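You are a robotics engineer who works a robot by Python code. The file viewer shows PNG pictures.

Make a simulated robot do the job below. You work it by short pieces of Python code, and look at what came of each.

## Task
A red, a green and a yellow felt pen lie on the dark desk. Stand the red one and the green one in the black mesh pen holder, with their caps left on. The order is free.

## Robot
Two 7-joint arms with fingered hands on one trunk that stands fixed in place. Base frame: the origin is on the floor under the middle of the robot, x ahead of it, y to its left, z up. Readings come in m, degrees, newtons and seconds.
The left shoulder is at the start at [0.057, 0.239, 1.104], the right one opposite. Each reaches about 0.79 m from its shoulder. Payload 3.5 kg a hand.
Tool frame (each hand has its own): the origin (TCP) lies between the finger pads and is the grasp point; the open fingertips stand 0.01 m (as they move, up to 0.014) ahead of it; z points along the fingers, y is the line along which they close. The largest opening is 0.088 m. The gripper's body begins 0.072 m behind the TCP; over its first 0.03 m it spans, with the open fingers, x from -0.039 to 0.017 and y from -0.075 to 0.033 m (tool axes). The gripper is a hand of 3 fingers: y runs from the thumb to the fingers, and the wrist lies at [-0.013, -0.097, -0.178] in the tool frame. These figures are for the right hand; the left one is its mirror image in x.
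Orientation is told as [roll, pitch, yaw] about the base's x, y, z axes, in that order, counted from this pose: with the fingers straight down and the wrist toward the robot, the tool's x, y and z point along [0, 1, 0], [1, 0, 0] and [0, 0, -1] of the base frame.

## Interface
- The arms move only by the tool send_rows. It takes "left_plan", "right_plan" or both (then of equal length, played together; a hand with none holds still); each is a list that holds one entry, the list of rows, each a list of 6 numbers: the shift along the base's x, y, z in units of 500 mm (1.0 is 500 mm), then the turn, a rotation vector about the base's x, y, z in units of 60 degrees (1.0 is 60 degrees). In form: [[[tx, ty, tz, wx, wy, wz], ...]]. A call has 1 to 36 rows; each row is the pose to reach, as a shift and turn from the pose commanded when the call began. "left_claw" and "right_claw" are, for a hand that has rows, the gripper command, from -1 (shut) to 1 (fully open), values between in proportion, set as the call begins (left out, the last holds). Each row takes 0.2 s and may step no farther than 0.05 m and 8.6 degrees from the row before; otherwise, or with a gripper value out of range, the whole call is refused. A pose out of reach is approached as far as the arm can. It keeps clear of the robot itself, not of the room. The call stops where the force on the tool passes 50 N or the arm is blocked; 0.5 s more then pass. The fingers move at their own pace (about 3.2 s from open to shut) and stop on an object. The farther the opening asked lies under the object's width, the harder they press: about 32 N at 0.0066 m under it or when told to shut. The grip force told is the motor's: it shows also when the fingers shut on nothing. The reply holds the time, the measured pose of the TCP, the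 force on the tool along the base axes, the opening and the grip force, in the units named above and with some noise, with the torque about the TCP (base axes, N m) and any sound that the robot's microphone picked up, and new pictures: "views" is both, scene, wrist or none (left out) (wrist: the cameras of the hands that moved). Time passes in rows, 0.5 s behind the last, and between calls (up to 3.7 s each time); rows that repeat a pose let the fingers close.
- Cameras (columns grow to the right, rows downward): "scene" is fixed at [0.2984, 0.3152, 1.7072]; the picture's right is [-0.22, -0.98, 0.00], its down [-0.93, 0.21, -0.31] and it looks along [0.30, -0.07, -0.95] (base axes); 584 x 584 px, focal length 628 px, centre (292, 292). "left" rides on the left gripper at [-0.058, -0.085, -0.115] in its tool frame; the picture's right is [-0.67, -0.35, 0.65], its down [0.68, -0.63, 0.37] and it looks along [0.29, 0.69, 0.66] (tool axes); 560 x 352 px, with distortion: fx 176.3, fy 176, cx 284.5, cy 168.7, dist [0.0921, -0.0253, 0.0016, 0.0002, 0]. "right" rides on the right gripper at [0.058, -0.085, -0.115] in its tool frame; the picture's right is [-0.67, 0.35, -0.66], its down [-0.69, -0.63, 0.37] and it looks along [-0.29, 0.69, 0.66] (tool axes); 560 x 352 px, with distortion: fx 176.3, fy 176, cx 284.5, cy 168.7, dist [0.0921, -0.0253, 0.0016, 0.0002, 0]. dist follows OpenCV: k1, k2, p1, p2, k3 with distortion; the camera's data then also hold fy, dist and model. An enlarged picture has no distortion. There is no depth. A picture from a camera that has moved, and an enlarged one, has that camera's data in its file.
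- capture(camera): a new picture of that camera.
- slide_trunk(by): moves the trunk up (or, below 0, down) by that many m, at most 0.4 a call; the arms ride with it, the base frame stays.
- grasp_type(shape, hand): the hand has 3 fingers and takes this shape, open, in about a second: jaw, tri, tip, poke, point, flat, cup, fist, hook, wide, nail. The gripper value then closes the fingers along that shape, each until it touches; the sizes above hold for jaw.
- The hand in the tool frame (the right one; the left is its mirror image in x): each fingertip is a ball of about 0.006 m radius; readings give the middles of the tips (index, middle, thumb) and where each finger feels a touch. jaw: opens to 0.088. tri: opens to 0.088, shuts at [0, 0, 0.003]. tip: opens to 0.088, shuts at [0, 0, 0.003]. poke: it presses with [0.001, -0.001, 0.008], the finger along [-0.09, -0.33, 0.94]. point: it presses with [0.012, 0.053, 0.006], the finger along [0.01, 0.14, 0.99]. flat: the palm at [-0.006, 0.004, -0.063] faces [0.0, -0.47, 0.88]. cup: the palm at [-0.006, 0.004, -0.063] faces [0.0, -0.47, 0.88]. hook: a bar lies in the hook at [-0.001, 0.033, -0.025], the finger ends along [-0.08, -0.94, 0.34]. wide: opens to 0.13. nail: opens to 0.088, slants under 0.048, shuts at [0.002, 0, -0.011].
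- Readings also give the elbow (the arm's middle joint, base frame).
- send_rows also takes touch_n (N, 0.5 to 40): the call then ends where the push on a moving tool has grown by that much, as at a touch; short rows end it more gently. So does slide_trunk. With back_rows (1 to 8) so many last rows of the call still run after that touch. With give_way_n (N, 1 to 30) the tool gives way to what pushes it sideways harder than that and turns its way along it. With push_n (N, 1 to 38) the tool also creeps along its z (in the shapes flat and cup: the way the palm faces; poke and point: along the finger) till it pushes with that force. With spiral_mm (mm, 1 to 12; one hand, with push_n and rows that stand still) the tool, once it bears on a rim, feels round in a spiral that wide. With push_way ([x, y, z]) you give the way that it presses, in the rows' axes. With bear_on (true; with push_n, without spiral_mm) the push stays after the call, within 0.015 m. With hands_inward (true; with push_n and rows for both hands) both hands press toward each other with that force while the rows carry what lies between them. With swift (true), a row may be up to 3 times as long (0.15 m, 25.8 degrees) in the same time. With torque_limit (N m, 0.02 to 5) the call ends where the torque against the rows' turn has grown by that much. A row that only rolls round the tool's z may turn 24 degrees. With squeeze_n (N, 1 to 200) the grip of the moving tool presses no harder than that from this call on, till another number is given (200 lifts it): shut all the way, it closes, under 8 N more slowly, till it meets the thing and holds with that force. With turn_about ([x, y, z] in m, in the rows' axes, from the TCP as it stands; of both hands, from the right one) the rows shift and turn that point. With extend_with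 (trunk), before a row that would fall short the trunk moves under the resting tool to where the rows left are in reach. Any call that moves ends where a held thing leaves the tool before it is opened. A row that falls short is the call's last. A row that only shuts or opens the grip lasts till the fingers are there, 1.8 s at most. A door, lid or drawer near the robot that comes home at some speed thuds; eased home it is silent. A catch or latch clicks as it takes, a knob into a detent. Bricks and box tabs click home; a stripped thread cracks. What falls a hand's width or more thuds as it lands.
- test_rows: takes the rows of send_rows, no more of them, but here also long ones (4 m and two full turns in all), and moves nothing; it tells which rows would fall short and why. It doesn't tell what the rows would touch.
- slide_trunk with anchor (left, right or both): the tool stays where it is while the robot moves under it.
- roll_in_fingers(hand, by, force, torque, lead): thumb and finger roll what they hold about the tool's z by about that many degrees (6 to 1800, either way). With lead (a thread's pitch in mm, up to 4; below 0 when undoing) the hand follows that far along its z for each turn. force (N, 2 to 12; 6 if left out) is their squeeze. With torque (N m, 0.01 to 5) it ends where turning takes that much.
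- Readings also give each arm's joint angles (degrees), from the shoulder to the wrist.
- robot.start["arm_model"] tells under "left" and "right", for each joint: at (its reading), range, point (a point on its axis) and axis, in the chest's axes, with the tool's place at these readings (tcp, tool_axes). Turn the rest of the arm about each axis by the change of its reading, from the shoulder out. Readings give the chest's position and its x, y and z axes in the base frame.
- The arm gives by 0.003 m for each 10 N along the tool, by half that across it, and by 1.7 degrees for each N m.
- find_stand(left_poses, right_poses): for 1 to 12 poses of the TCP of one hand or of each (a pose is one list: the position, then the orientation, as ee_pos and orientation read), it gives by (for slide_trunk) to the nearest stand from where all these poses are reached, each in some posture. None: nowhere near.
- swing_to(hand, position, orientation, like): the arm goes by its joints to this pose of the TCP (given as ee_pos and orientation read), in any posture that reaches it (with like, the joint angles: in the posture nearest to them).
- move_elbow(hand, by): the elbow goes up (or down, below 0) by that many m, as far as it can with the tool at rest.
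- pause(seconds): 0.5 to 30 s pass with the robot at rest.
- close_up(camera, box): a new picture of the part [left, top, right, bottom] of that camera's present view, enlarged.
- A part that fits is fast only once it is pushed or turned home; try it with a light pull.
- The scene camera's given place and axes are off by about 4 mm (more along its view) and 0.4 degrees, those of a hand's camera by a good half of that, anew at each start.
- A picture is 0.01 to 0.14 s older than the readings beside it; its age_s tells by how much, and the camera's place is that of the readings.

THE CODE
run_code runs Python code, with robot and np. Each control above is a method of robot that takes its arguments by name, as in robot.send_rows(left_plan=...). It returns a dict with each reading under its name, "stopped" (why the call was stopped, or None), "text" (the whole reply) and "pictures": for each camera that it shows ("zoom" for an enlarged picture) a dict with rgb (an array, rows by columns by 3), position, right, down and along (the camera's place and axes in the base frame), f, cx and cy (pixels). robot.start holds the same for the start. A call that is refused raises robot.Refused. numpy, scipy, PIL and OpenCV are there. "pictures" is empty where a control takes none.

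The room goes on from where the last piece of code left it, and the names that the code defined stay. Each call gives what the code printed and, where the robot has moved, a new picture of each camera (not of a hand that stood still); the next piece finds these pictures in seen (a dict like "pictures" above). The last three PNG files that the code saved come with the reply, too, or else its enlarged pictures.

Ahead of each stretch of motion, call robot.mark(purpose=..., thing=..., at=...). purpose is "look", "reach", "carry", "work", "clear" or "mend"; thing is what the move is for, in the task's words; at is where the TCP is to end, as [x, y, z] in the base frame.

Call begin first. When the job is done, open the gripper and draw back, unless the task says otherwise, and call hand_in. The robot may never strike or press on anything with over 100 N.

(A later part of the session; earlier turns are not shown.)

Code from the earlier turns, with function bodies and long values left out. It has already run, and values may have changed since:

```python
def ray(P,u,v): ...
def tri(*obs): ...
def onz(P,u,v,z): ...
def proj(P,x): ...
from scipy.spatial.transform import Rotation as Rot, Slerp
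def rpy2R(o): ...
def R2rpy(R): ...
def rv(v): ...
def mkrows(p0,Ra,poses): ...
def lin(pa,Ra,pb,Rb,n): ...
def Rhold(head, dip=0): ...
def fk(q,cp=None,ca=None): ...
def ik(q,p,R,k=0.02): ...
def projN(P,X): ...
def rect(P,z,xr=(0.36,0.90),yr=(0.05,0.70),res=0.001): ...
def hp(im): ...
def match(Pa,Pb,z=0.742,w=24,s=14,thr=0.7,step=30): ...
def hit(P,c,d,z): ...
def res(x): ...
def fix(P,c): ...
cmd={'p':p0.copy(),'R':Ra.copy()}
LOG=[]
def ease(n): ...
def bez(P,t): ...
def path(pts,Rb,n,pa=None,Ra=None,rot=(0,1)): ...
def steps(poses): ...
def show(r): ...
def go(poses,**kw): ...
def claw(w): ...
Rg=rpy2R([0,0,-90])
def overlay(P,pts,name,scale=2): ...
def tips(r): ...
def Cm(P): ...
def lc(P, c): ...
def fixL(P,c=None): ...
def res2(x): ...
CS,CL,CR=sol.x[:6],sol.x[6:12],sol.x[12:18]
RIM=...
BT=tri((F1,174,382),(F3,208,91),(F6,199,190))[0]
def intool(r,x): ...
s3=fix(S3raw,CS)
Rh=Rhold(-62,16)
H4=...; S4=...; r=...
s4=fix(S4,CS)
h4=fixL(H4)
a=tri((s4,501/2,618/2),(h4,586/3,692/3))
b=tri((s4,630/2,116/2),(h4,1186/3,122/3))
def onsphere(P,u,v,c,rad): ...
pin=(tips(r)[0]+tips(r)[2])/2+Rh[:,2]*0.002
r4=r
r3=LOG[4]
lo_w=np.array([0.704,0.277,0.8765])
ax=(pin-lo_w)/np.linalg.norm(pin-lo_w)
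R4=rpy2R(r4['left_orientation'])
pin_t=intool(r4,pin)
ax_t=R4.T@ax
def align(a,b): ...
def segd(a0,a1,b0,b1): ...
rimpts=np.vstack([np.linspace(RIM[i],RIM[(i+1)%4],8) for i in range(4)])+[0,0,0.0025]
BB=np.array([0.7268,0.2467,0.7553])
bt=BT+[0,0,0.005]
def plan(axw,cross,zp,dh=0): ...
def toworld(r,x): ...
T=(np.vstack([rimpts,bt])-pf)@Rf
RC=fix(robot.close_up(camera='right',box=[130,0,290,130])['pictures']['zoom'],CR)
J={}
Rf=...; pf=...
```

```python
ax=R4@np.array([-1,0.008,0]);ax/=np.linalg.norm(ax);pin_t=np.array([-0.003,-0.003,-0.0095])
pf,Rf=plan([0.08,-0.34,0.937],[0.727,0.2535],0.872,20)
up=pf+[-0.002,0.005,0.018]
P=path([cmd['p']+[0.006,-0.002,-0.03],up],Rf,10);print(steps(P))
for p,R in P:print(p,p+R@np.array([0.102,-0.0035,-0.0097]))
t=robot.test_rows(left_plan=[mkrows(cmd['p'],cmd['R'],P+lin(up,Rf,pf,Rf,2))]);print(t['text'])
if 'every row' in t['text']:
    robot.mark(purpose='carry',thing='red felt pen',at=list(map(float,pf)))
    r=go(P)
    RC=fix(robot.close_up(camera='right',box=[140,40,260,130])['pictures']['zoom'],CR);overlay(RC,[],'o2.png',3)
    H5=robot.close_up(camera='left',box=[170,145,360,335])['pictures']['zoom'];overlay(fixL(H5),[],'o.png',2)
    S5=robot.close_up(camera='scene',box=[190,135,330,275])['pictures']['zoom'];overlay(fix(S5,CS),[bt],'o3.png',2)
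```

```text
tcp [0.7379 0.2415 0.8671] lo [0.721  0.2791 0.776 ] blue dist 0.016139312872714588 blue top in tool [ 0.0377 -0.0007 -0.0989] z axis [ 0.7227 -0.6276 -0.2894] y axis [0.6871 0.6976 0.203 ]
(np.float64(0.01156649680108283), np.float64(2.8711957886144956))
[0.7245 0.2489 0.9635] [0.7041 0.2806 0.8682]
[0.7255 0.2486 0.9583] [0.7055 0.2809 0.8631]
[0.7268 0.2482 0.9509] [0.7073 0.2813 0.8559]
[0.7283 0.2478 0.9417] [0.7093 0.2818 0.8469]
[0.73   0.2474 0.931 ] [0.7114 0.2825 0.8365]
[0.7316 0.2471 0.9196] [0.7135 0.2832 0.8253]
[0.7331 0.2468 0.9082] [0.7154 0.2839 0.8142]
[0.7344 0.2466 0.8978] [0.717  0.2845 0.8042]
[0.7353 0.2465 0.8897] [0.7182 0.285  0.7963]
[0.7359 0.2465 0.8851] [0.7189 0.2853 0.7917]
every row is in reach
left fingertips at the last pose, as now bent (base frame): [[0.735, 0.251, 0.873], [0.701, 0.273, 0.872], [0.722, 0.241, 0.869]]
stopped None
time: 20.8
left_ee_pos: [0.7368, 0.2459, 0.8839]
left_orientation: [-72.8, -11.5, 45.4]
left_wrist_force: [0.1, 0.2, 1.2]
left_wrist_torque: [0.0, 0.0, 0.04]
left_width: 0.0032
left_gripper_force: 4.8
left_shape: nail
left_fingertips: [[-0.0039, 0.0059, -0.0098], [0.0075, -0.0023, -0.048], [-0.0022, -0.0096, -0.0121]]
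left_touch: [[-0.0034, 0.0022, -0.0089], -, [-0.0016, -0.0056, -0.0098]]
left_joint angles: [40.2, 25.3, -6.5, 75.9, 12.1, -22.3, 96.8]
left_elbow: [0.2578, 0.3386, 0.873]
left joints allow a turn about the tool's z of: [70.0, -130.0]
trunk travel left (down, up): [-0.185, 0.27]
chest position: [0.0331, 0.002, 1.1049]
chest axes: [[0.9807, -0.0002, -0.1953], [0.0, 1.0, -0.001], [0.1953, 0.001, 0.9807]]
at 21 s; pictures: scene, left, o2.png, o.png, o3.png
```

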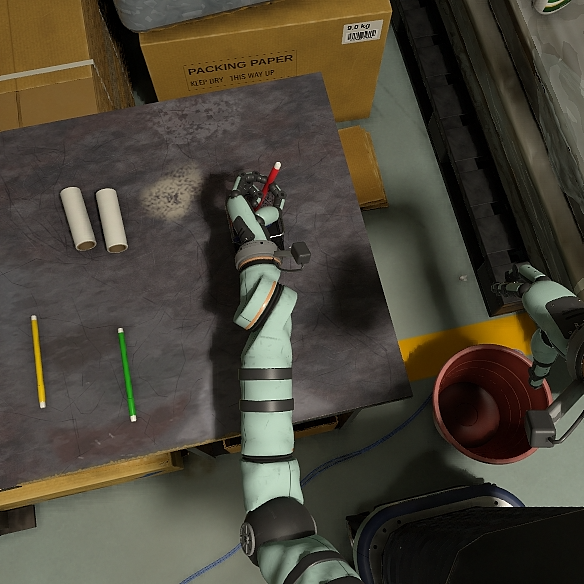

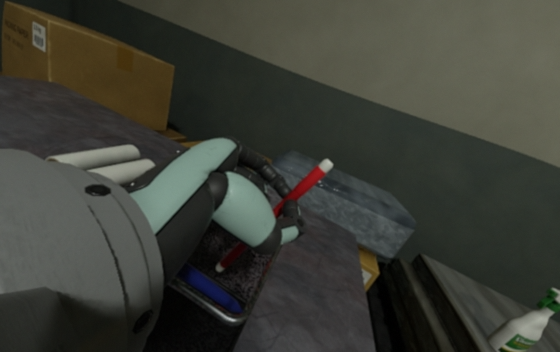

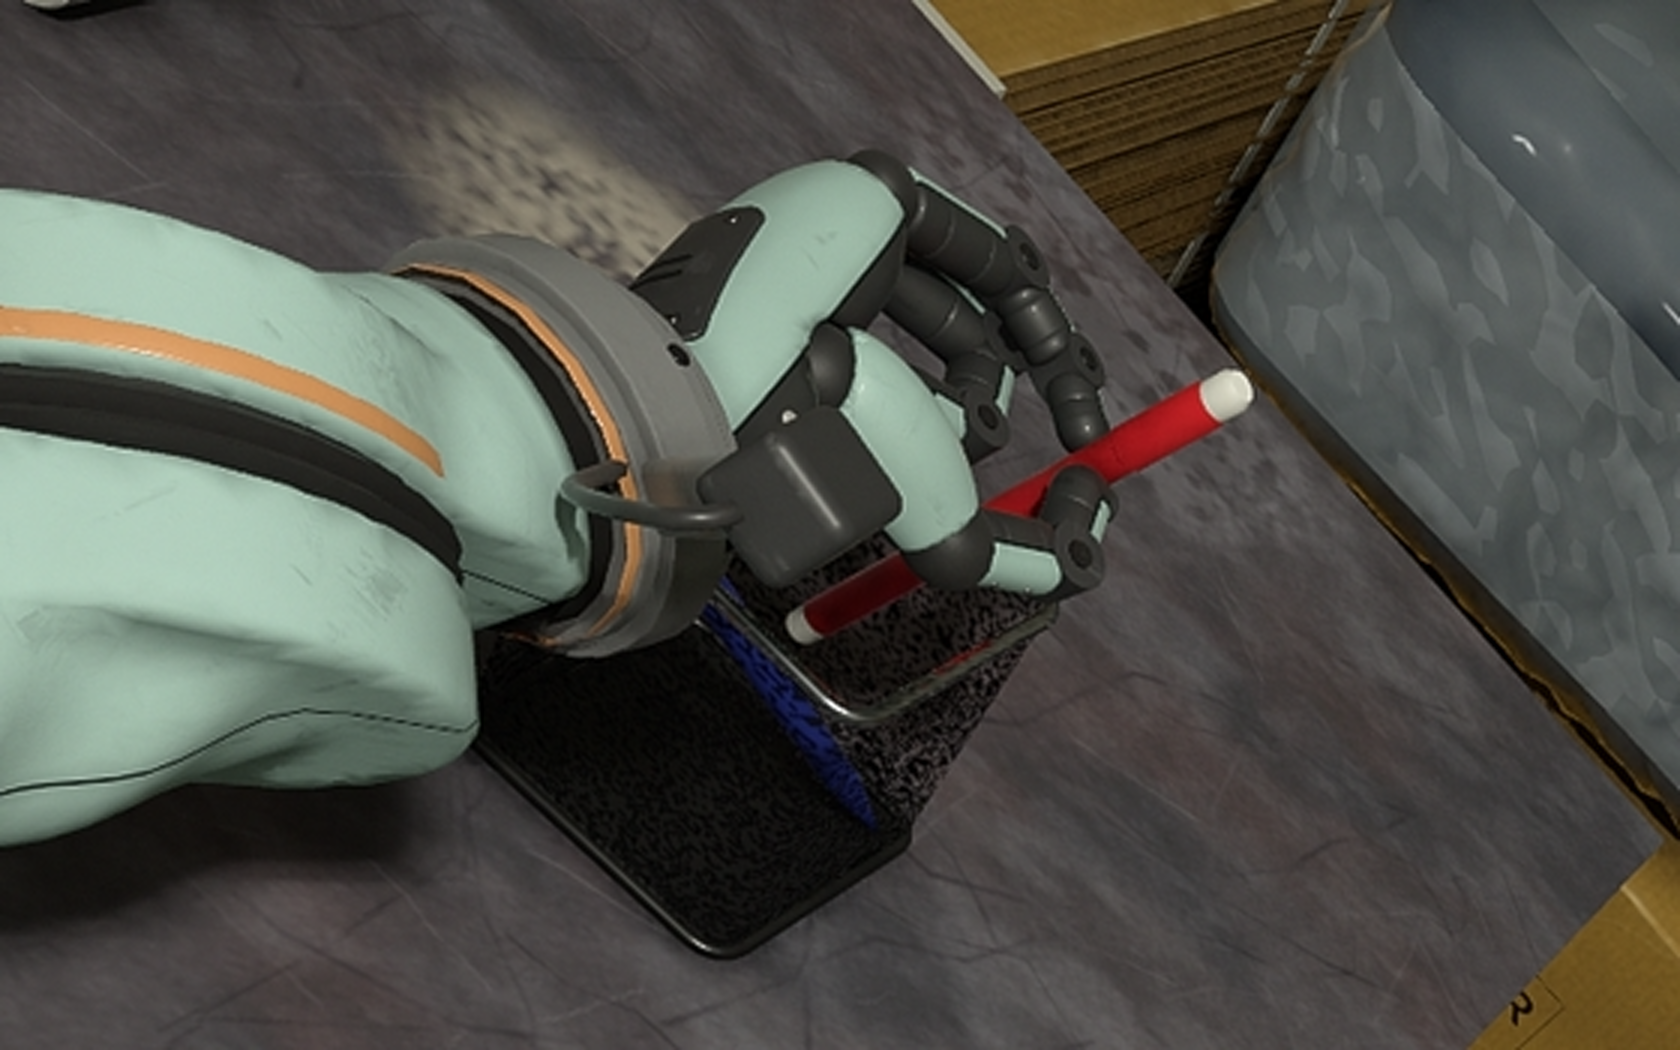

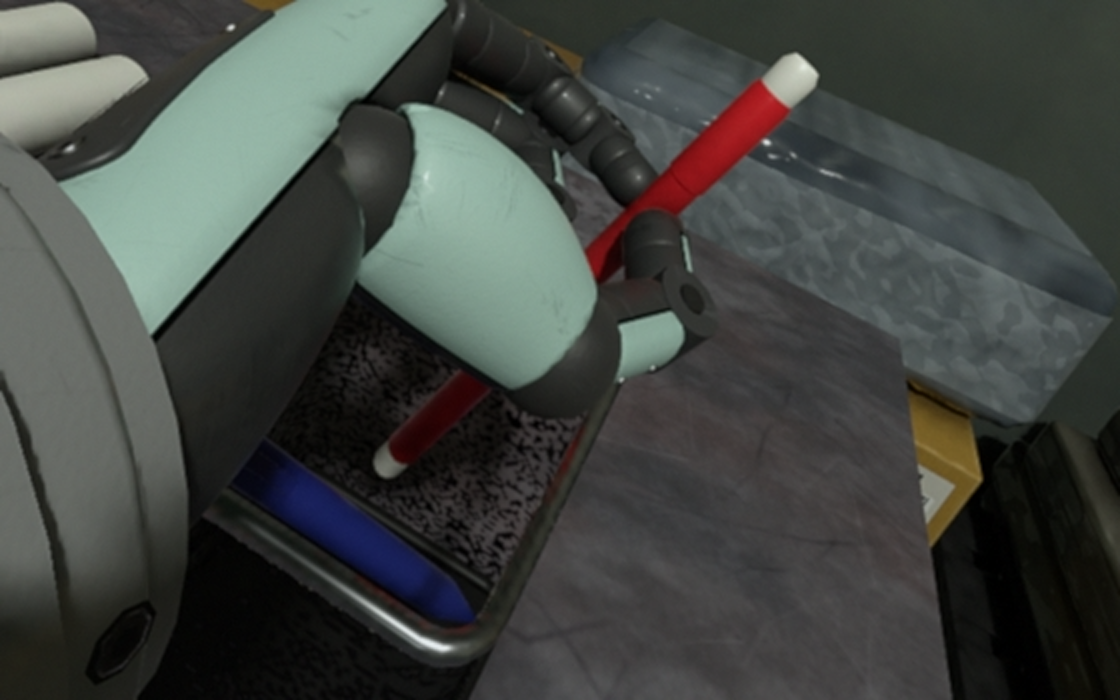

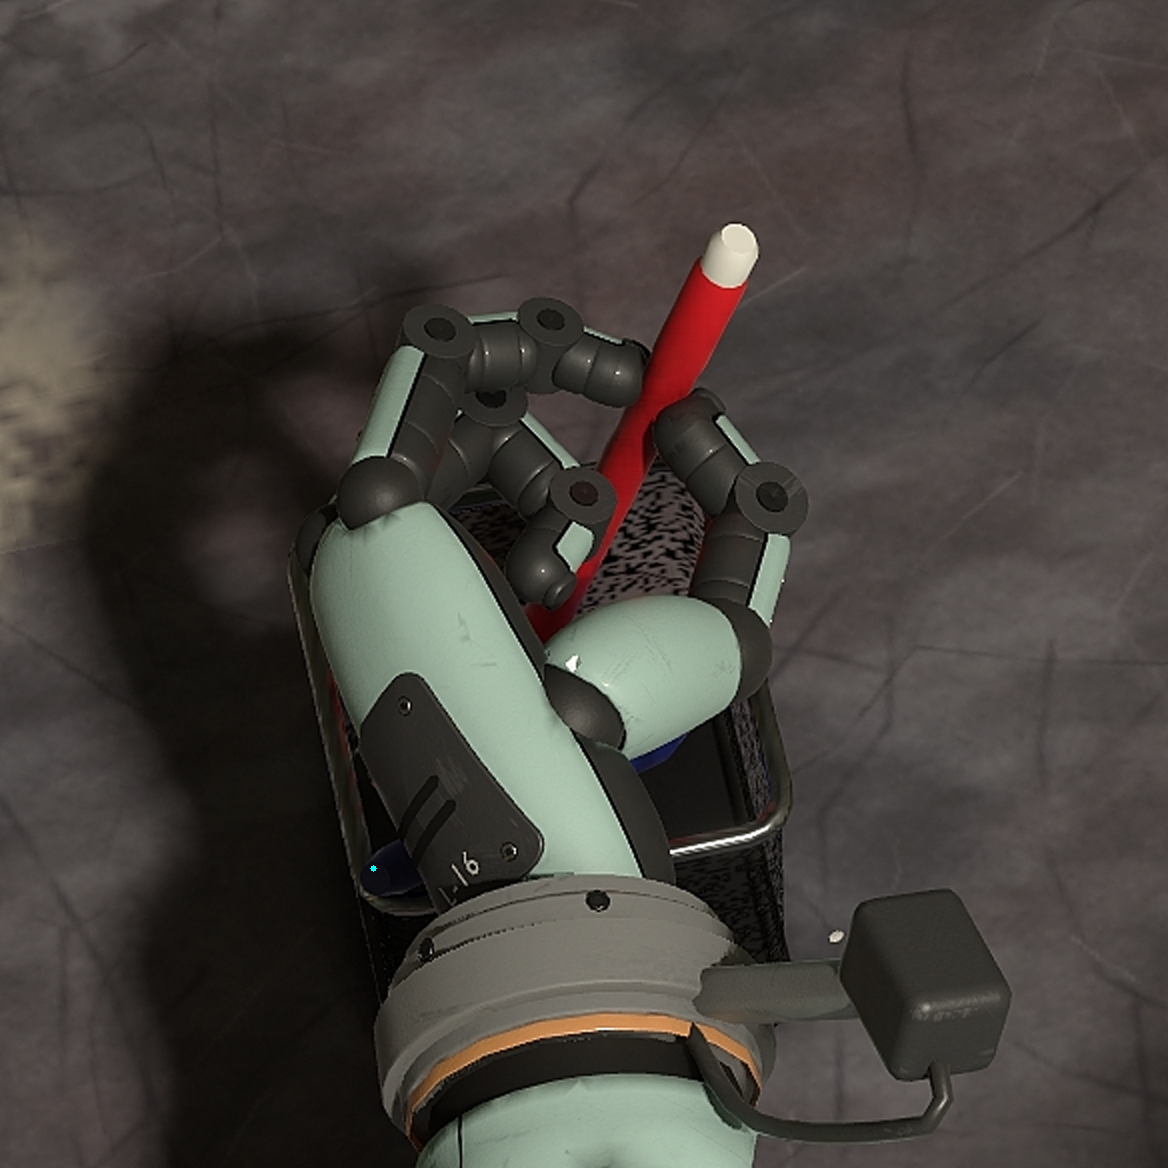

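```python
pf2=pf+[-0.0008,0.0006,0.0008]
r=go(lin(cmd['p'],Rf,pf2,Rf,4),touch_n=2.5)
if not r['stopped']:
    robot.mark(purpose='clear',thing='red felt pen',at=list(map(float,pf2)))
    r=go([(cmd['p'],cmd['R'])],left_claw=claw(0.021))
RC=fix(robot.close_up(camera='right',box=[140,40,260,130])['pictures']['zoom'],CR);overlay(RC,[],'o2.png',2)
S5=robot.close_up(camera='scene',box=[190,135,330,275])['pictures']['zoom'];overlay(fix(S5,CS),[bt],'o3.png',2)
```

```text
stopped None
time: 22.1
left_ee_pos: [0.7362, 0.2414, 0.8646]
left_orientation: [-72.8, -11.5, 45.4]
left_wrist_force: [0.5, -0.1, -0.4]
left_wrist_torque: [0.02, 0.04, 0.0]
left_width: 0.0041
left_gripper_force: 5.5
left_shape: nail
left_fingertips: [[-0.0033, 0.006, -0.011], [0.0075, -0.0023, -0.048], [-0.0013, -0.0101, -0.0114]]
left_touch: [[-0.0022, 0.0021, -0.0092], -, [-0.0017, -0.0062, -0.0103]]
left_joint angles: [39.9, 23.4, -6.1, 73.2, 9.7, -19.0, 95.6]
left_elbow: [0.2529, 0.3293, 0.8669]
left joints allow a turn about the tool's z of: [70.0, -130.0]
trunk travel left (down, up): [-0.185, 0.27]
chest position: [0.0331, 0.0019, 1.1049]
chest axes: [[0.9807, -0.0002, -0.1953], [0.0, 1.0, -0.0009], [0.1953, 0.0009, 0.9807]]
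stopped None
time: 23.4
left_ee_pos: [0.7362, 0.2414, 0.8647]
left_orientation: [-72.8, -11.5, 45.4]
left_wrist_force: [-0.1, 0.3, 0.2]
left_mean force: [0.06, -0.22, -0.28]
left_wrist_torque: [0.04, 0.03, 0.0]
left_width: 0.0202
left_gripper_force: 0.0
left_shape: nail
left_fingertips: [[-0.0019, 0.0162, -0.0098], [0.0073, -0.0029, -0.0402], [-0.0018, -0.0172, -0.0109]]
left_joint angles: [39.9, 23.4, -6.1, 73.2, 9.7, -19.1, 95.6]
left_elbow: [0.2529, 0.3293, 0.8669]
left joints allow a turn about the tool's z of: [70.0, -130.0]
trunk travel left (down, up): [-0.185, 0.27]
chest position: [0.0331, 0.0019, 1.1049]
chest axes: [[0.9807, -0.0002, -0.1953], [0.0, 1.0, -0.0009], [0.1953, 0.0009, 0.9807]]
at 23 s; pictures: scene, left, o2.png, o3.png
```

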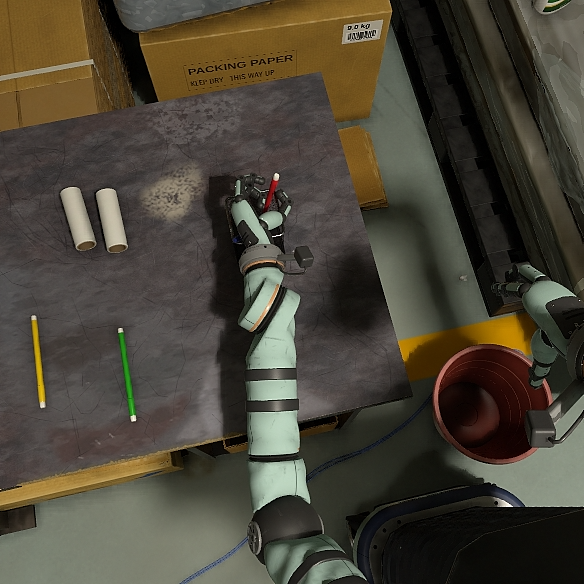

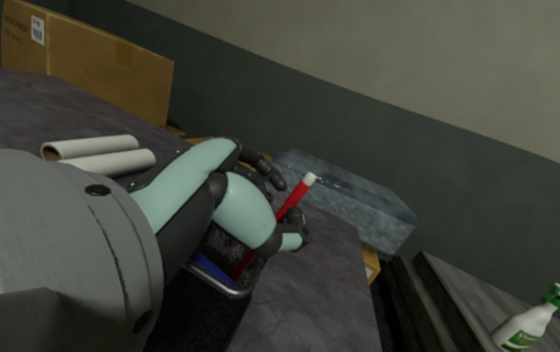

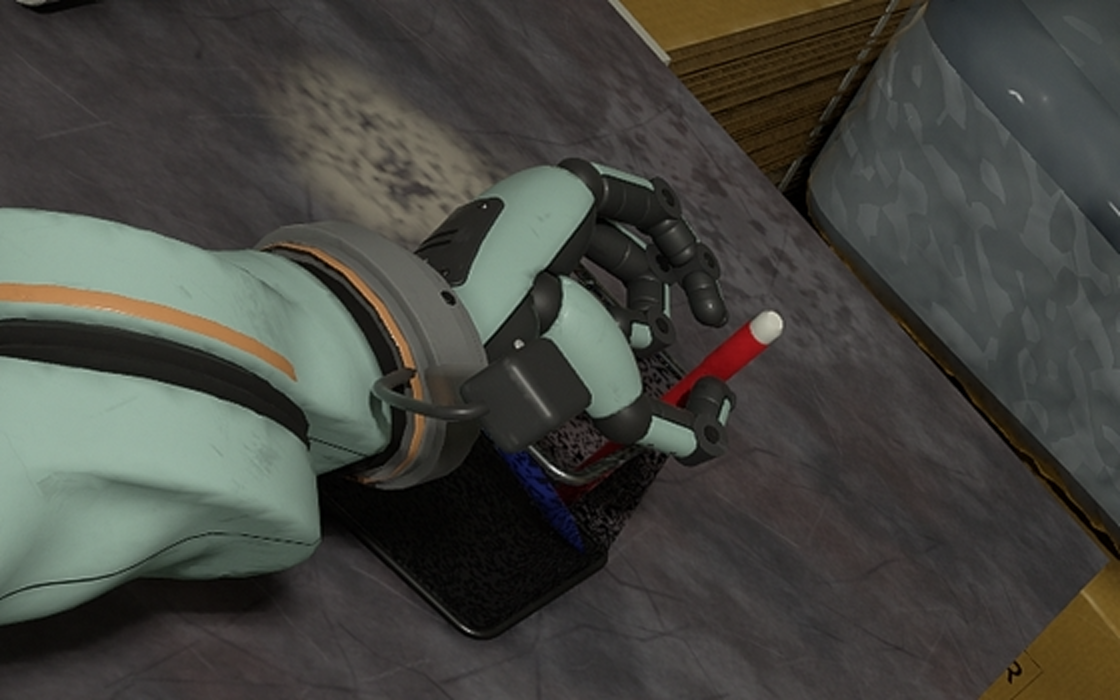

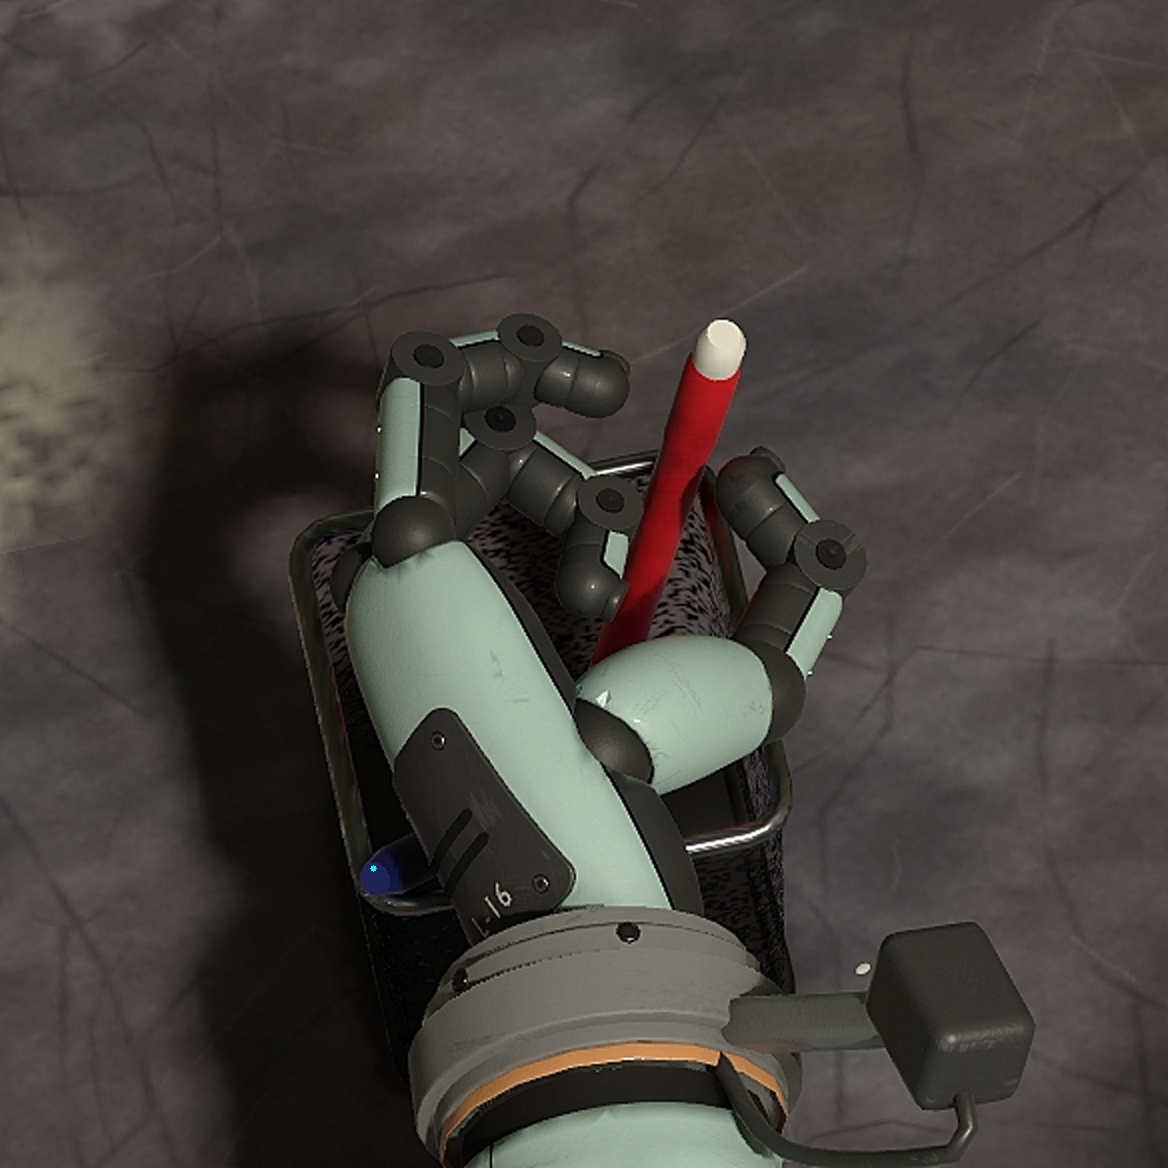

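```python
cmd['p']=np.array(r['left_ee_pos'])+[0,0,0.0005]
g=np.array([0.501,0.5192,0.751])
a0=cmd['p'].copy()
P=path([a0+[-0.035,0.025,0.075],a0+[-0.11,0.13,0.09],g+[0,0,0.15],g+[0,0,0.06],g],Rg,26,rot=(0.10,0.88));print(steps(P))
for p,R in P:print(p,R2rpy(R).round(0),(p+R@np.array([0.013,-0.097,-0.178])).round(3),(R.T@(bt-p)).round(3))
t=robot.test_rows(left_plan=[mkrows(cmd['p'],cmd['R'],P)]);print(t['text'])
```

```text
(np.float64(0.030850809070608838), np.float64(9.33090976943594))
[0.7339 0.2431 0.8699] [-73. -12.  45.] [0.538 0.292 0.89 ] [ 0.039  0.    -0.094]
[0.7302 0.2462 0.8765] [-73. -12.  45.] [0.534 0.295 0.896] [ 0.044 -0.001 -0.088]
[0.725  0.2509 0.8845] [-73. -12.  45.] [0.529 0.299 0.904] [ 0.05  -0.002 -0.079]
[0.7181 0.2579 0.893 ] [-73. -12.  45.] [0.522 0.306 0.913] [ 0.055 -0.004 -0.067]
[0.7093 0.2673 0.9016] [-72. -14.  42.] [0.515 0.325 0.921] [ 0.059 -0.011 -0.051]
[0.6984 0.2796 0.9094] [-69. -17.  36.] [0.51  0.353 0.93 ] [ 0.06  -0.021 -0.031]
[0.6854 0.2948 0.9159] [-65. -21.  30.] [0.505 0.385 0.94 ] [ 0.057 -0.028 -0.007]
[0.6703 0.3128 0.9206] [-61. -24.  22.] [0.5   0.419 0.949] [ 0.049 -0.029  0.02 ]
[0.6535 0.3332 0.9228] [-56. -27.  13.] [0.495 0.455 0.958] [ 0.038 -0.023  0.048]
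[0.6353 0.3554 0.9224] [-50. -29.   4.] [0.491 0.492 0.966] [ 0.025 -0.008  0.074]
[0.6163 0.3787 0.9191] [-44. -30.  -7.] [0.488 0.527 0.973] [0.013 0.017 0.096]
[0.5972 0.4021 0.913 ] [-37. -31. -17.] [0.487 0.559 0.979] [0.004 0.049 0.11 ]
[0.5788 0.4248 0.9042] [-30. -30. -28.] [0.486 0.587 0.984] [0.001 0.087 0.115]
[0.5616 0.4459 0.893 ] [-24. -28. -38.] [0.487 0.61  0.987] [0.005 0.126 0.111]
[0.5462 0.4646 0.8798] [-18. -25. -48.] [0.49  0.627 0.989] [0.017 0.163 0.097]
[0.5332 0.4805 0.8651] [-13. -21. -57.] [0.493 0.637 0.988] [0.036 0.193 0.075]
[0.5226 0.4932 0.8496] [ -9. -17. -65.] [0.498 0.641 0.986] [0.059 0.213 0.047]
[0.5146 0.5029 0.8338] [ -6. -13. -72.] [0.502 0.64  0.983] [0.086 0.224 0.016]
[0.5089 0.5098 0.8184] [ -3.  -9. -79.] [0.507 0.634 0.979] [ 0.113  0.224 -0.015]
[0.5051 0.5143 0.8038] [ -1.  -4. -85.] [0.512 0.625 0.974] [ 0.138  0.216 -0.044]
[0.5029 0.517  0.7904] [ -0.  -0. -90.] [0.516 0.614 0.968] [ 0.16   0.201 -0.07 ]
[0.5017 0.5183 0.7787] [  0.   0. -90.] [0.515 0.615 0.957] [ 0.161  0.202 -0.082]
[0.5012 0.519  0.7688] [  0.   0. -90.] [0.514 0.616 0.947] [ 0.162  0.203 -0.092]
[0.501  0.5192 0.7608] [  0.   0. -90.] [0.514 0.616 0.939] [ 0.162  0.203 -0.099]
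[0.501  0.5192 0.7549] [  0.   0. -90.] [0.514 0.616 0.933] [ 0.162  0.203 -0.105]
[0.501  0.5192 0.751 ] [  0.   0. -90.] [0.514 0.616 0.929] [ 0.162  0.203 -0.109]
left hand would fall short: row 24, 25, 26 (row 24: the arm is stretched; short by 0.009 m and 0.0 degrees; the last pose is in reach with the trunk moved by -0.1 m; with extend_with the robot looks for a place from which the rows are in reach)
left fingertips at the last pose, as now bent (base frame): [[0.5, 0.504, 0.762], [0.51, 0.523, 0.793], [0.5, 0.537, 0.763]]
at 23 s; pictures: scene
```

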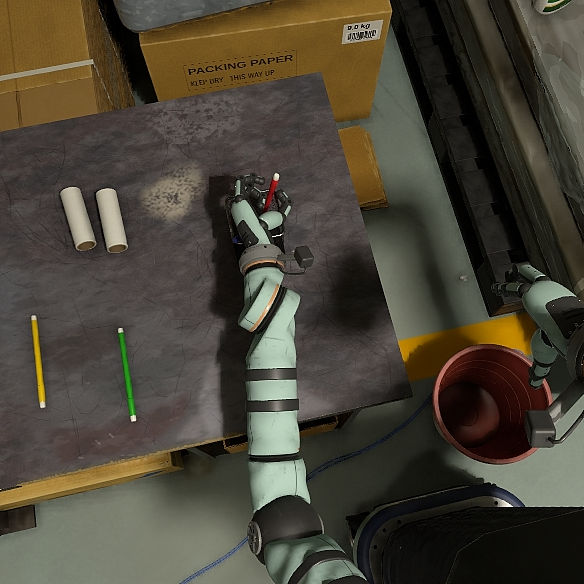

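```python
print(robot.find_stand(left_poses=[[0.501,0.5192,0.742,0,0,-90]])['text'])
print(robot.find_stand(left_poses=[[0.501,0.5192,0.742,0,0,-90],[0.735,0.28,0.87]+list(map(float,R2rpy(Rf))),[0.735,0.28,0.97]+list(map(float,R2rpy(Rf)))])['text'])
for x in (0.52,0.54,0.56,0.58,0.60,0.63): print(x,robot.find_stand(left_poses=[[x,0.5192,0.742,0,0,-90]])['text'])
```

```text
by: -0.1
by: -0.1
0.52 by: -0.1
0.54 by: None
0.56 by: None
0.58 by: None
0.6 by: None
0.63 by: None
at 23 s; pictures: scene
```

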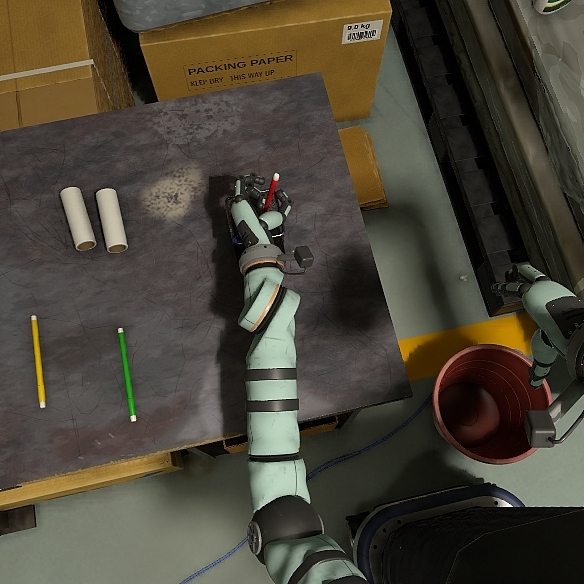

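```python
hv=np.array([0.501,0.5192,0.868])
P=path([a0+[-0.035,0.025,0.075],a0+[-0.11,0.13,0.08],hv+[0.02,-0.02,0.04],hv],Rg,27,rot=(0.08,1.0));print(steps(P))
for p,R in P[:14]:print(p,(R.T@(bt-p)).round(3))
t=robot.test_rows(left_plan=[mkrows(cmd['p'],cmd['R'],P)]);print(t['text'])
if 'every row' in t['text'] and steps(P)[1]<8.6:
    robot.mark(purpose='reach',thing='green felt pen',at=[0.501,0.5192,0.745])
    r=go(P)
    if not r['stopped']:
        r=robot.slide_trunk(by=-0.09);LOG.append(r);print(r['text'])
        H6=fixL(robot.close_up(camera='left',box=[220,150,380,285])['pictures']['zoom'])
        overlay(H6,[[0.6008,0.5186,0.754],[0.4885,0.5188,0.754],[0.4537,0.519,0.754]]+list(tips(r)),'o.png',3)
```

```text
(np.float64(0.024281649032791203), np.float64(7.62744811158406))
[0.7344 0.2427 0.8688] [ 0.039  0.    -0.095]
[0.7317 0.2449 0.8739] [ 0.042 -0.    -0.09 ]
[0.728  0.2481 0.8801] [ 0.047 -0.001 -0.084]
[0.7232 0.2526 0.8869] [ 0.051 -0.003 -0.076]
[0.7172 0.2587 0.8941] [ 0.056 -0.011 -0.064]
[0.7099 0.2664 0.9012] [ 0.059 -0.02  -0.05 ]
[0.7014 0.276  0.9078] [ 0.059 -0.028 -0.033]
[0.6915 0.2875 0.9137] [ 0.056 -0.033 -0.014]
[0.6803 0.3009 0.9186] [ 0.051 -0.035  0.008]
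[0.6679 0.3159 0.9223] [ 0.044 -0.033  0.03 ]
[0.6544 0.3325 0.9247] [ 0.035 -0.024  0.052]
[0.6401 0.3502 0.9257] [ 0.026 -0.01   0.072]
[0.6253 0.3688 0.9255] [0.018 0.01  0.09 ]
[0.6101 0.3877 0.9239] [0.013 0.034 0.103]
every row is in reach
left fingertips at the last pose, as now bent (base frame): [[0.5, 0.504, 0.879], [0.51, 0.523, 0.91], [0.5, 0.537, 0.88]]
stopped None
time: 29.7
left_ee_pos: [0.5028, 0.5205, 0.8685]
left_orientation: [-0.3, 0.1, -89.7]
left_wrist_force: [0.7, -0.1, 0.0]
left_wrist_torque: [0.0, 0.0, 0.0]
left_width: 0.0203
left_gripper_force: 0.1
left_shape: nail
left_fingertips: [[-0.0019, 0.0162, -0.0098], [0.0079, -0.0034, -0.04], [-0.0018, -0.0172, -0.0109]]
left_joint angles: [80.5, 77.5, -95.7, 41.2, -63.5, 109.2, 26.8]
left_elbow: [0.2658, 0.4816, 1.1178]
left joints allow a turn about the tool's z of: [10.0, -70.0]
trunk travel left (down, up): [-0.185, 0.27]
chest position: [0.0317, 0.004, 1.1041]
chest axes: [[0.9808, -0.0004, -0.1952], [0.0, 1.0, -0.0019], [0.1952, 0.0019, 0.9808]]
time: 31.5
left_ee_pos: [0.5005, 0.5204, 0.7818]
left_orientation: [0.2, 0.2, -89.9]
left_wrist_force: [0.1, -1.7, 0.5]
left_wrist_torque: [-0.03, 0.01, -0.03]
left_width: 0.0203
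left_gripper_force: 0.1
left_shape: nail
left_fingertips: [[-0.0019, 0.0162, -0.0098], [0.0079, -0.0034, -0.04], [-0.0018, -0.0172, -0.0109]]
left_joint angles: [70.9, 92.4, -67.5, 60.7, -73.1, 106.4, 36.4]
left_elbow: [0.2468, 0.5143, 1.0192]
right_ee_pos: [0.4017, 0.0596, 1.007]
right_orientation: [0.1, 0.7, 0.0]
right_wrist_force: [-0.4, -0.1, 0.5]
right_wrist_torque: [0.02, 0.01, -0.01]
right_width: 0.0875
right_gripper_force: 0.0
right_shape: jaw
right_fingertips: [[0.005, 0.0486, 0.0019], [-0.0096, 0.0495, 0.0027], [0.0001, -0.0502, 0.0007]]
right_joint angles: [143.1, 37.4, -73.1, 114.5, -127.7, 118.4, -111.5]
right_elbow: [0.3749, -0.2337, 1.198]
trunk travel left (down, up): [-0.095, 0.36]
chest position: [0.0727, 0.0026, 1.0025]
chest axes: [[0.9422, -0.0007, -0.3351], [0.0, 1.0, -0.0019], [0.3351, 0.0018, 0.9422]]
at 31 s; pictures: scene, right, left, o.png
```

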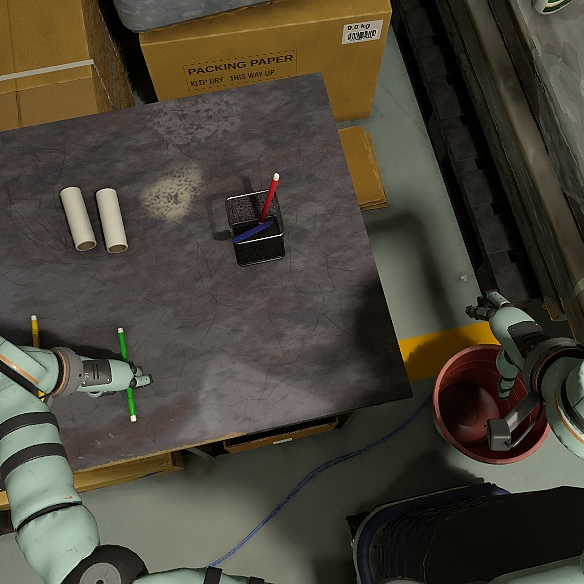

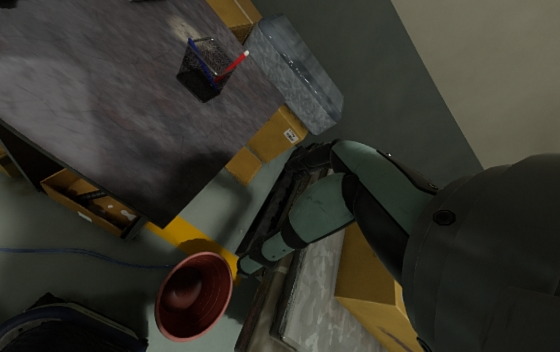

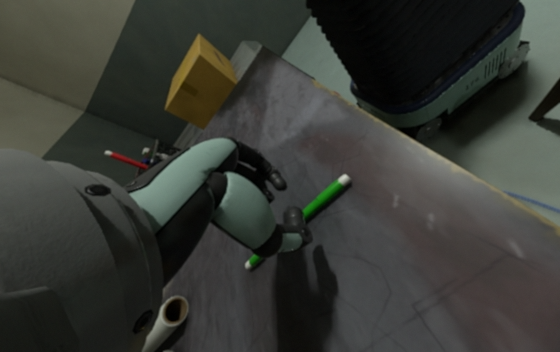

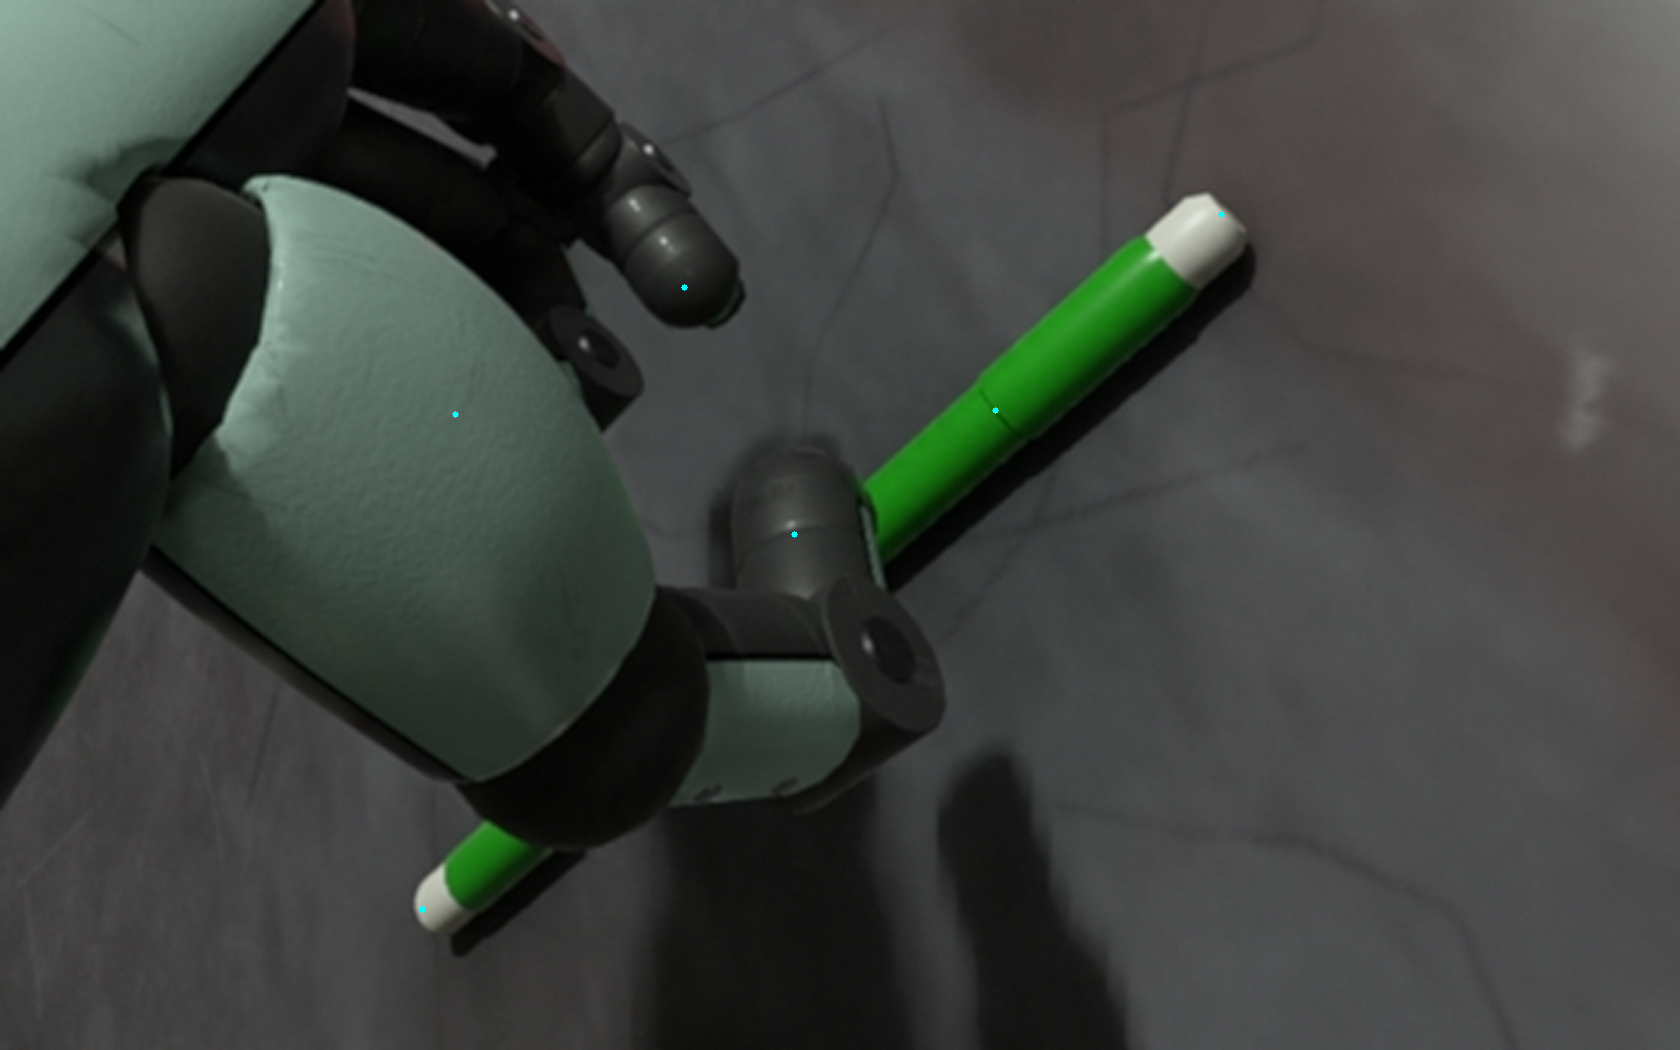

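```python
RC=robot.close_up(camera='right',box=[165,25,265,110])['pictures']['zoom'];RC=fix(RC,CR);overlay(RC,list(RIM),'o2.png',3)
S6=fix(robot.close_up(camera='scene',box=[205,168,305,268])['pictures']['zoom'],CS);overlay(S6,list(RIM),'o3.png',2)
```

```text
at 31 s; pictures: o2.png, o3.png
```

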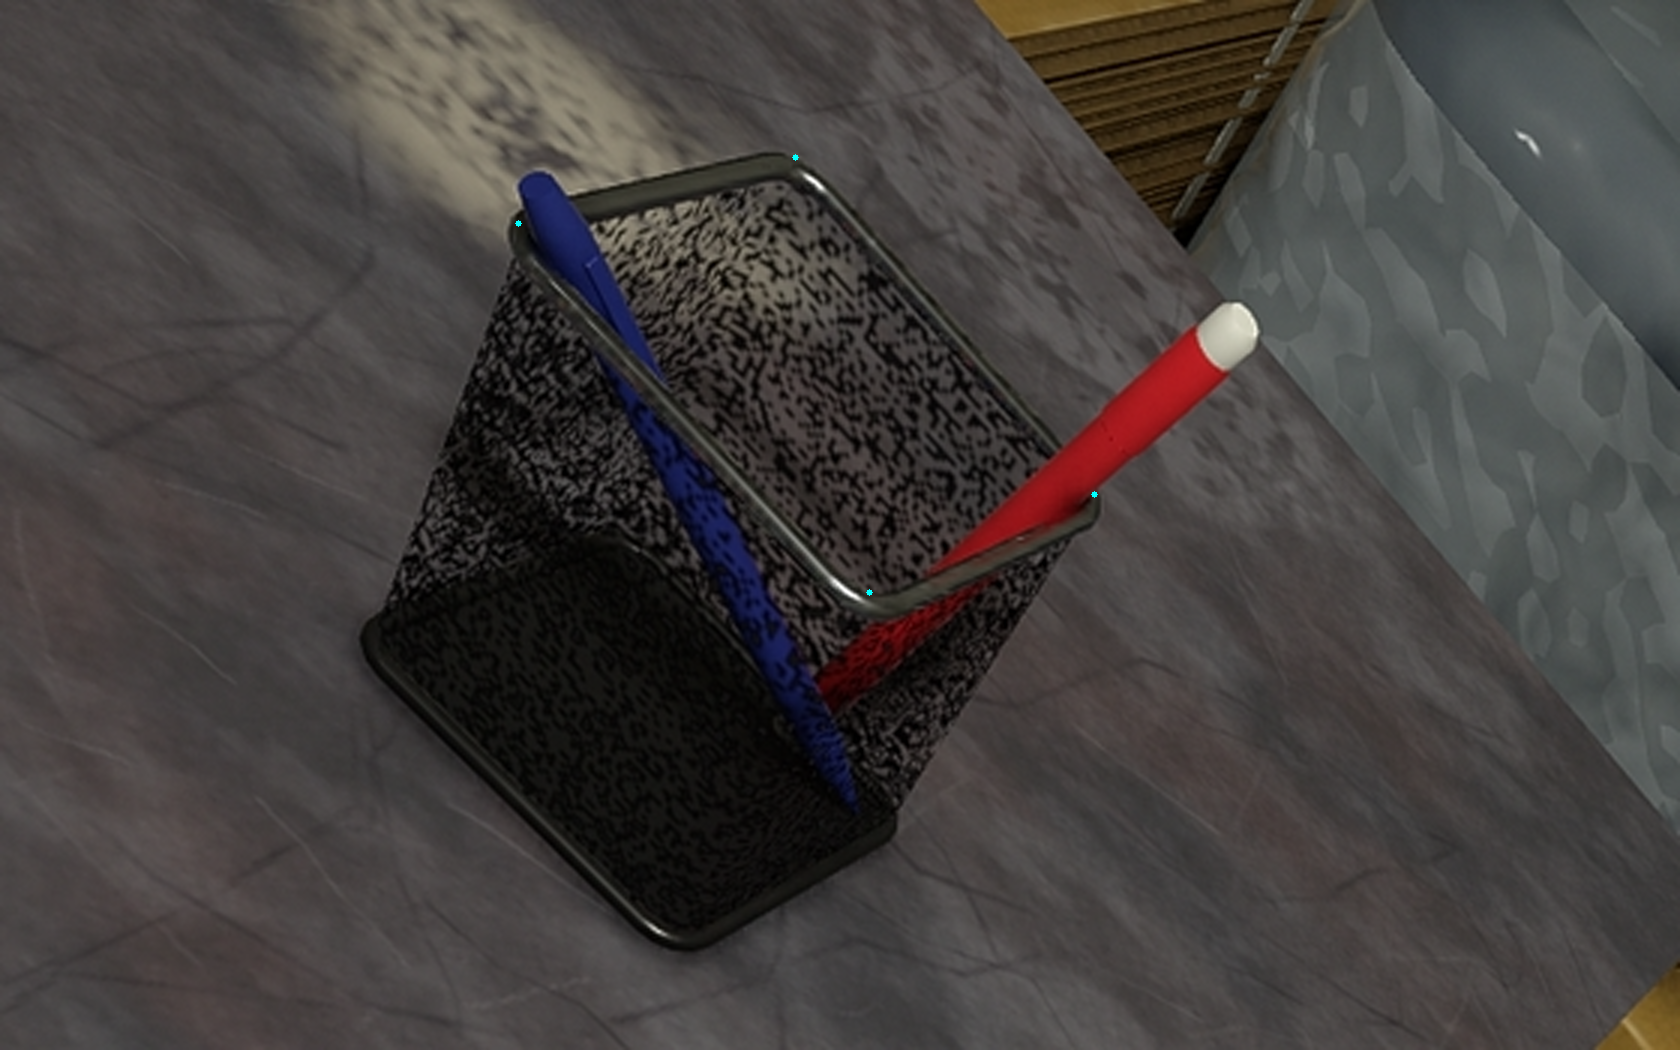

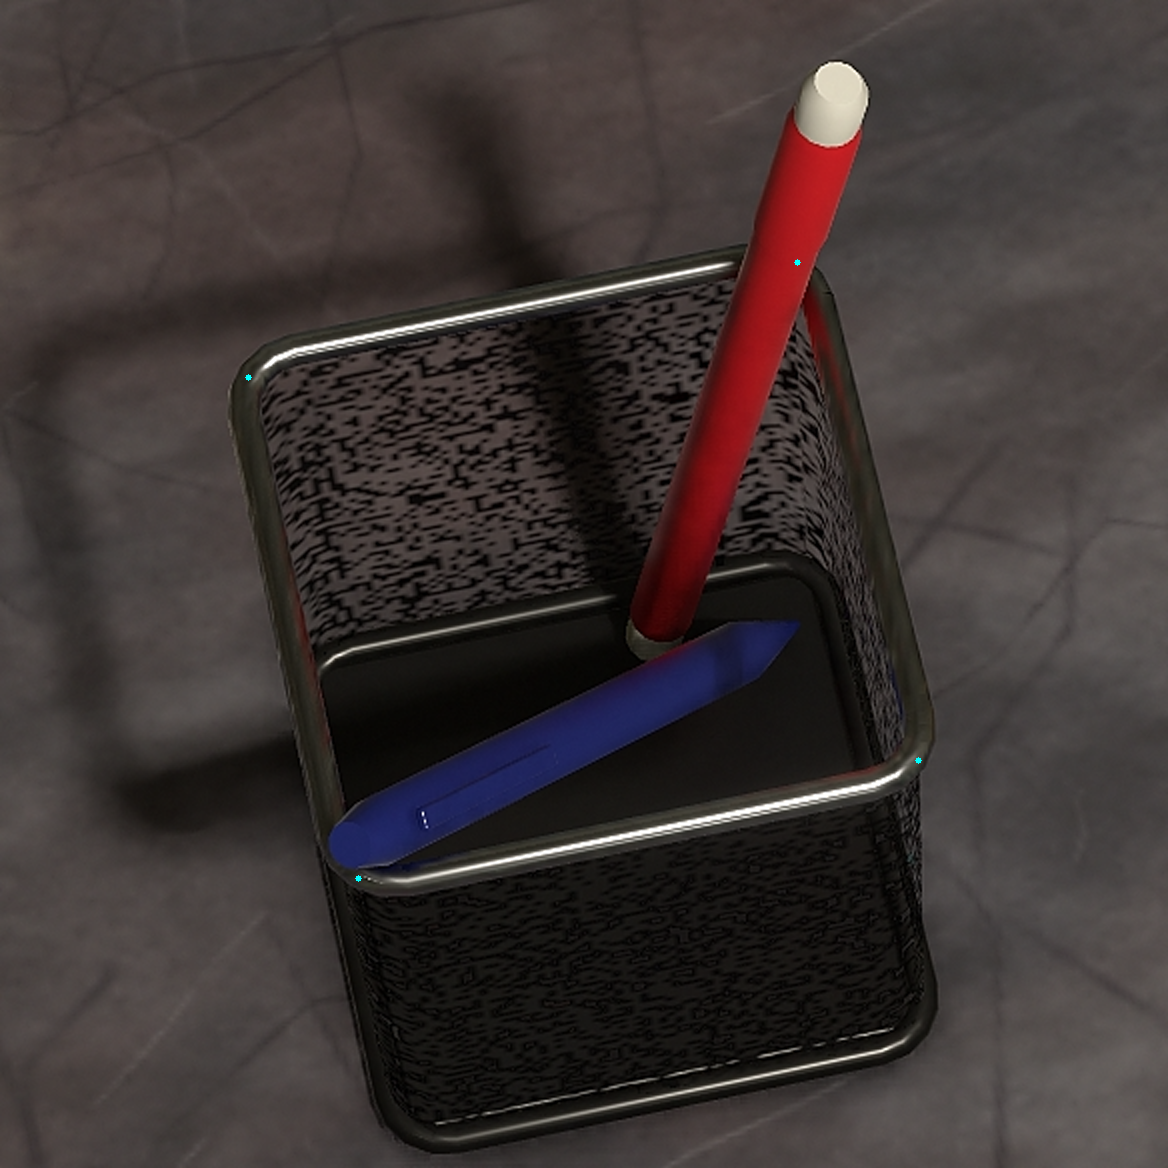

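```python
RT=tri((S6,839/2,85/2),(RC,1243/3,322/3));print(RT);RT=RT[0];RB=onz(S6,652/2,640/2,0.754);print(RB,np.linalg.norm(RT-RB))
cmd['p']=np.array(r['left_ee_pos']);cmd['R']=Rg.copy()
g=np.array([0.5012,0.5184,0.7475])
def Rpen(axw,head):
    x=-np.array(axw)/np.linalg.norm(axw);z=np.array([np.cos(np.radians(head)),np.sin(np.radians(head)),0]);z[2]=-(z@x)/x[2];z/=np.linalg.norm(z)
    return np.array([x,np.cross(z,x),z]).T
SP=[([-0.004,0.006,-0.01],.007),([-0.002,0.016,-0.01],.007),([-0.002,-0.01,-0.012],.007),([-0.002,-0.017,-0.011],.007),([0.004,-0.030,-0.018],.011),([0.004,-0.037,-0.018],.011),([0.004,-0.040,-0.046],.012),([0.003,-0.03,-0.06],.014),([0.013,-0.002,-0.034],.010),([0.013,0.002,-0.028],.010),([0.013,0.02,-0.038],.010),([0.008,-0.002,-0.046],.007),([0,0.032,-0.031],.01),([0.011,0.022,-0.068],.011),([0.012,0,-0.078],.015),([0.014,-0.02,-0.09],.016),([0.013,-0.05,-0.115],.036)]
rimd=np.vstack([np.linspace(RIM[i],RIM[(i+1)%4],40) for i in range(4)])
def clear(p,R):
    C=np.array([p+R@np.array(c) for c,_ in SP]);rad=np.array([s for _,s in SP])
    return [round(float((np.linalg.norm(C[:,None]-X[None],axis=2).min(1)-rad-rr).min()),4) for X,rr in ((rimd,.0025),(np.linspace(BB,BT,50),.005),(np.linspace(RB,RT,50),.005))]
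axg=np.array([0.23,0.08,0.97]);axg/=np.linalg.norm(axg)
for head in (-75,-60,-50,-40,-25):
    R2=Rpen(axg,head);pinw=np.array([0.728,0.308,0.8466])+axg*(0.864-0.8466)/axg[2];p2=pinw-R2@pin_t;lo=pinw-axg*0.105
    pre2=p2+[0,-0.005,0.108]
    P=lin(cmd['p'],Rg,g-[0,0,.003],Rg,1)+lin(g,Rg,g+[0,0,.055],Rg,1)+path([g+[0.01,0,0.17],pre2+[-0.07,0.07,0.07],pre2],R2,26,pa=g+[0,0,.055],Ra=Rg)+lin(pre2,R2,p2,R2,4)
    print(head,p2,lo,clear(p2,R2),segd(lo,pinw,BB,BT),robot.test_rows(left_plan=[mkrows(cmd['p'],cmd['R'],P)])['text'].split('\n')[0])
    q=np.array(r['left_joint angles'])
```

```text
(array([0.7325, 0.2379, 0.8948]), array([0., 0.]))
[0.7279 0.2686 0.754 ] 0.14417297483768937
-75 [0.7367 0.3008 0.8605] [0.708  0.301  0.7622] [-0.0016, 0.0147, 0.0511] 0.03171868389942959 every row is in reach
-60 [0.7387 0.3025 0.8599] [0.708  0.301  0.7622] [-0.0021, 0.006, 0.0472] 0.03171868389942959 every row is in reach
-50 [0.7397 0.3039 0.8596] [0.708  0.301  0.7622] [-0.003, 0.0049, 0.0413] 0.03171868389942959 every row is in reach
-40 [0.7405 0.3054 0.8593] [0.708  0.301  0.7622] [-0.0043, 0.0012, 0.0352] 0.03171868389942959 every row is in reach
-25 [0.7411 0.308  0.8589] [0.708  0.301  0.7622] [-0.0065, -0.0019, 0.0262] 0.03171868389942959 every row is in reach
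at 31 s; pictures: scene
```

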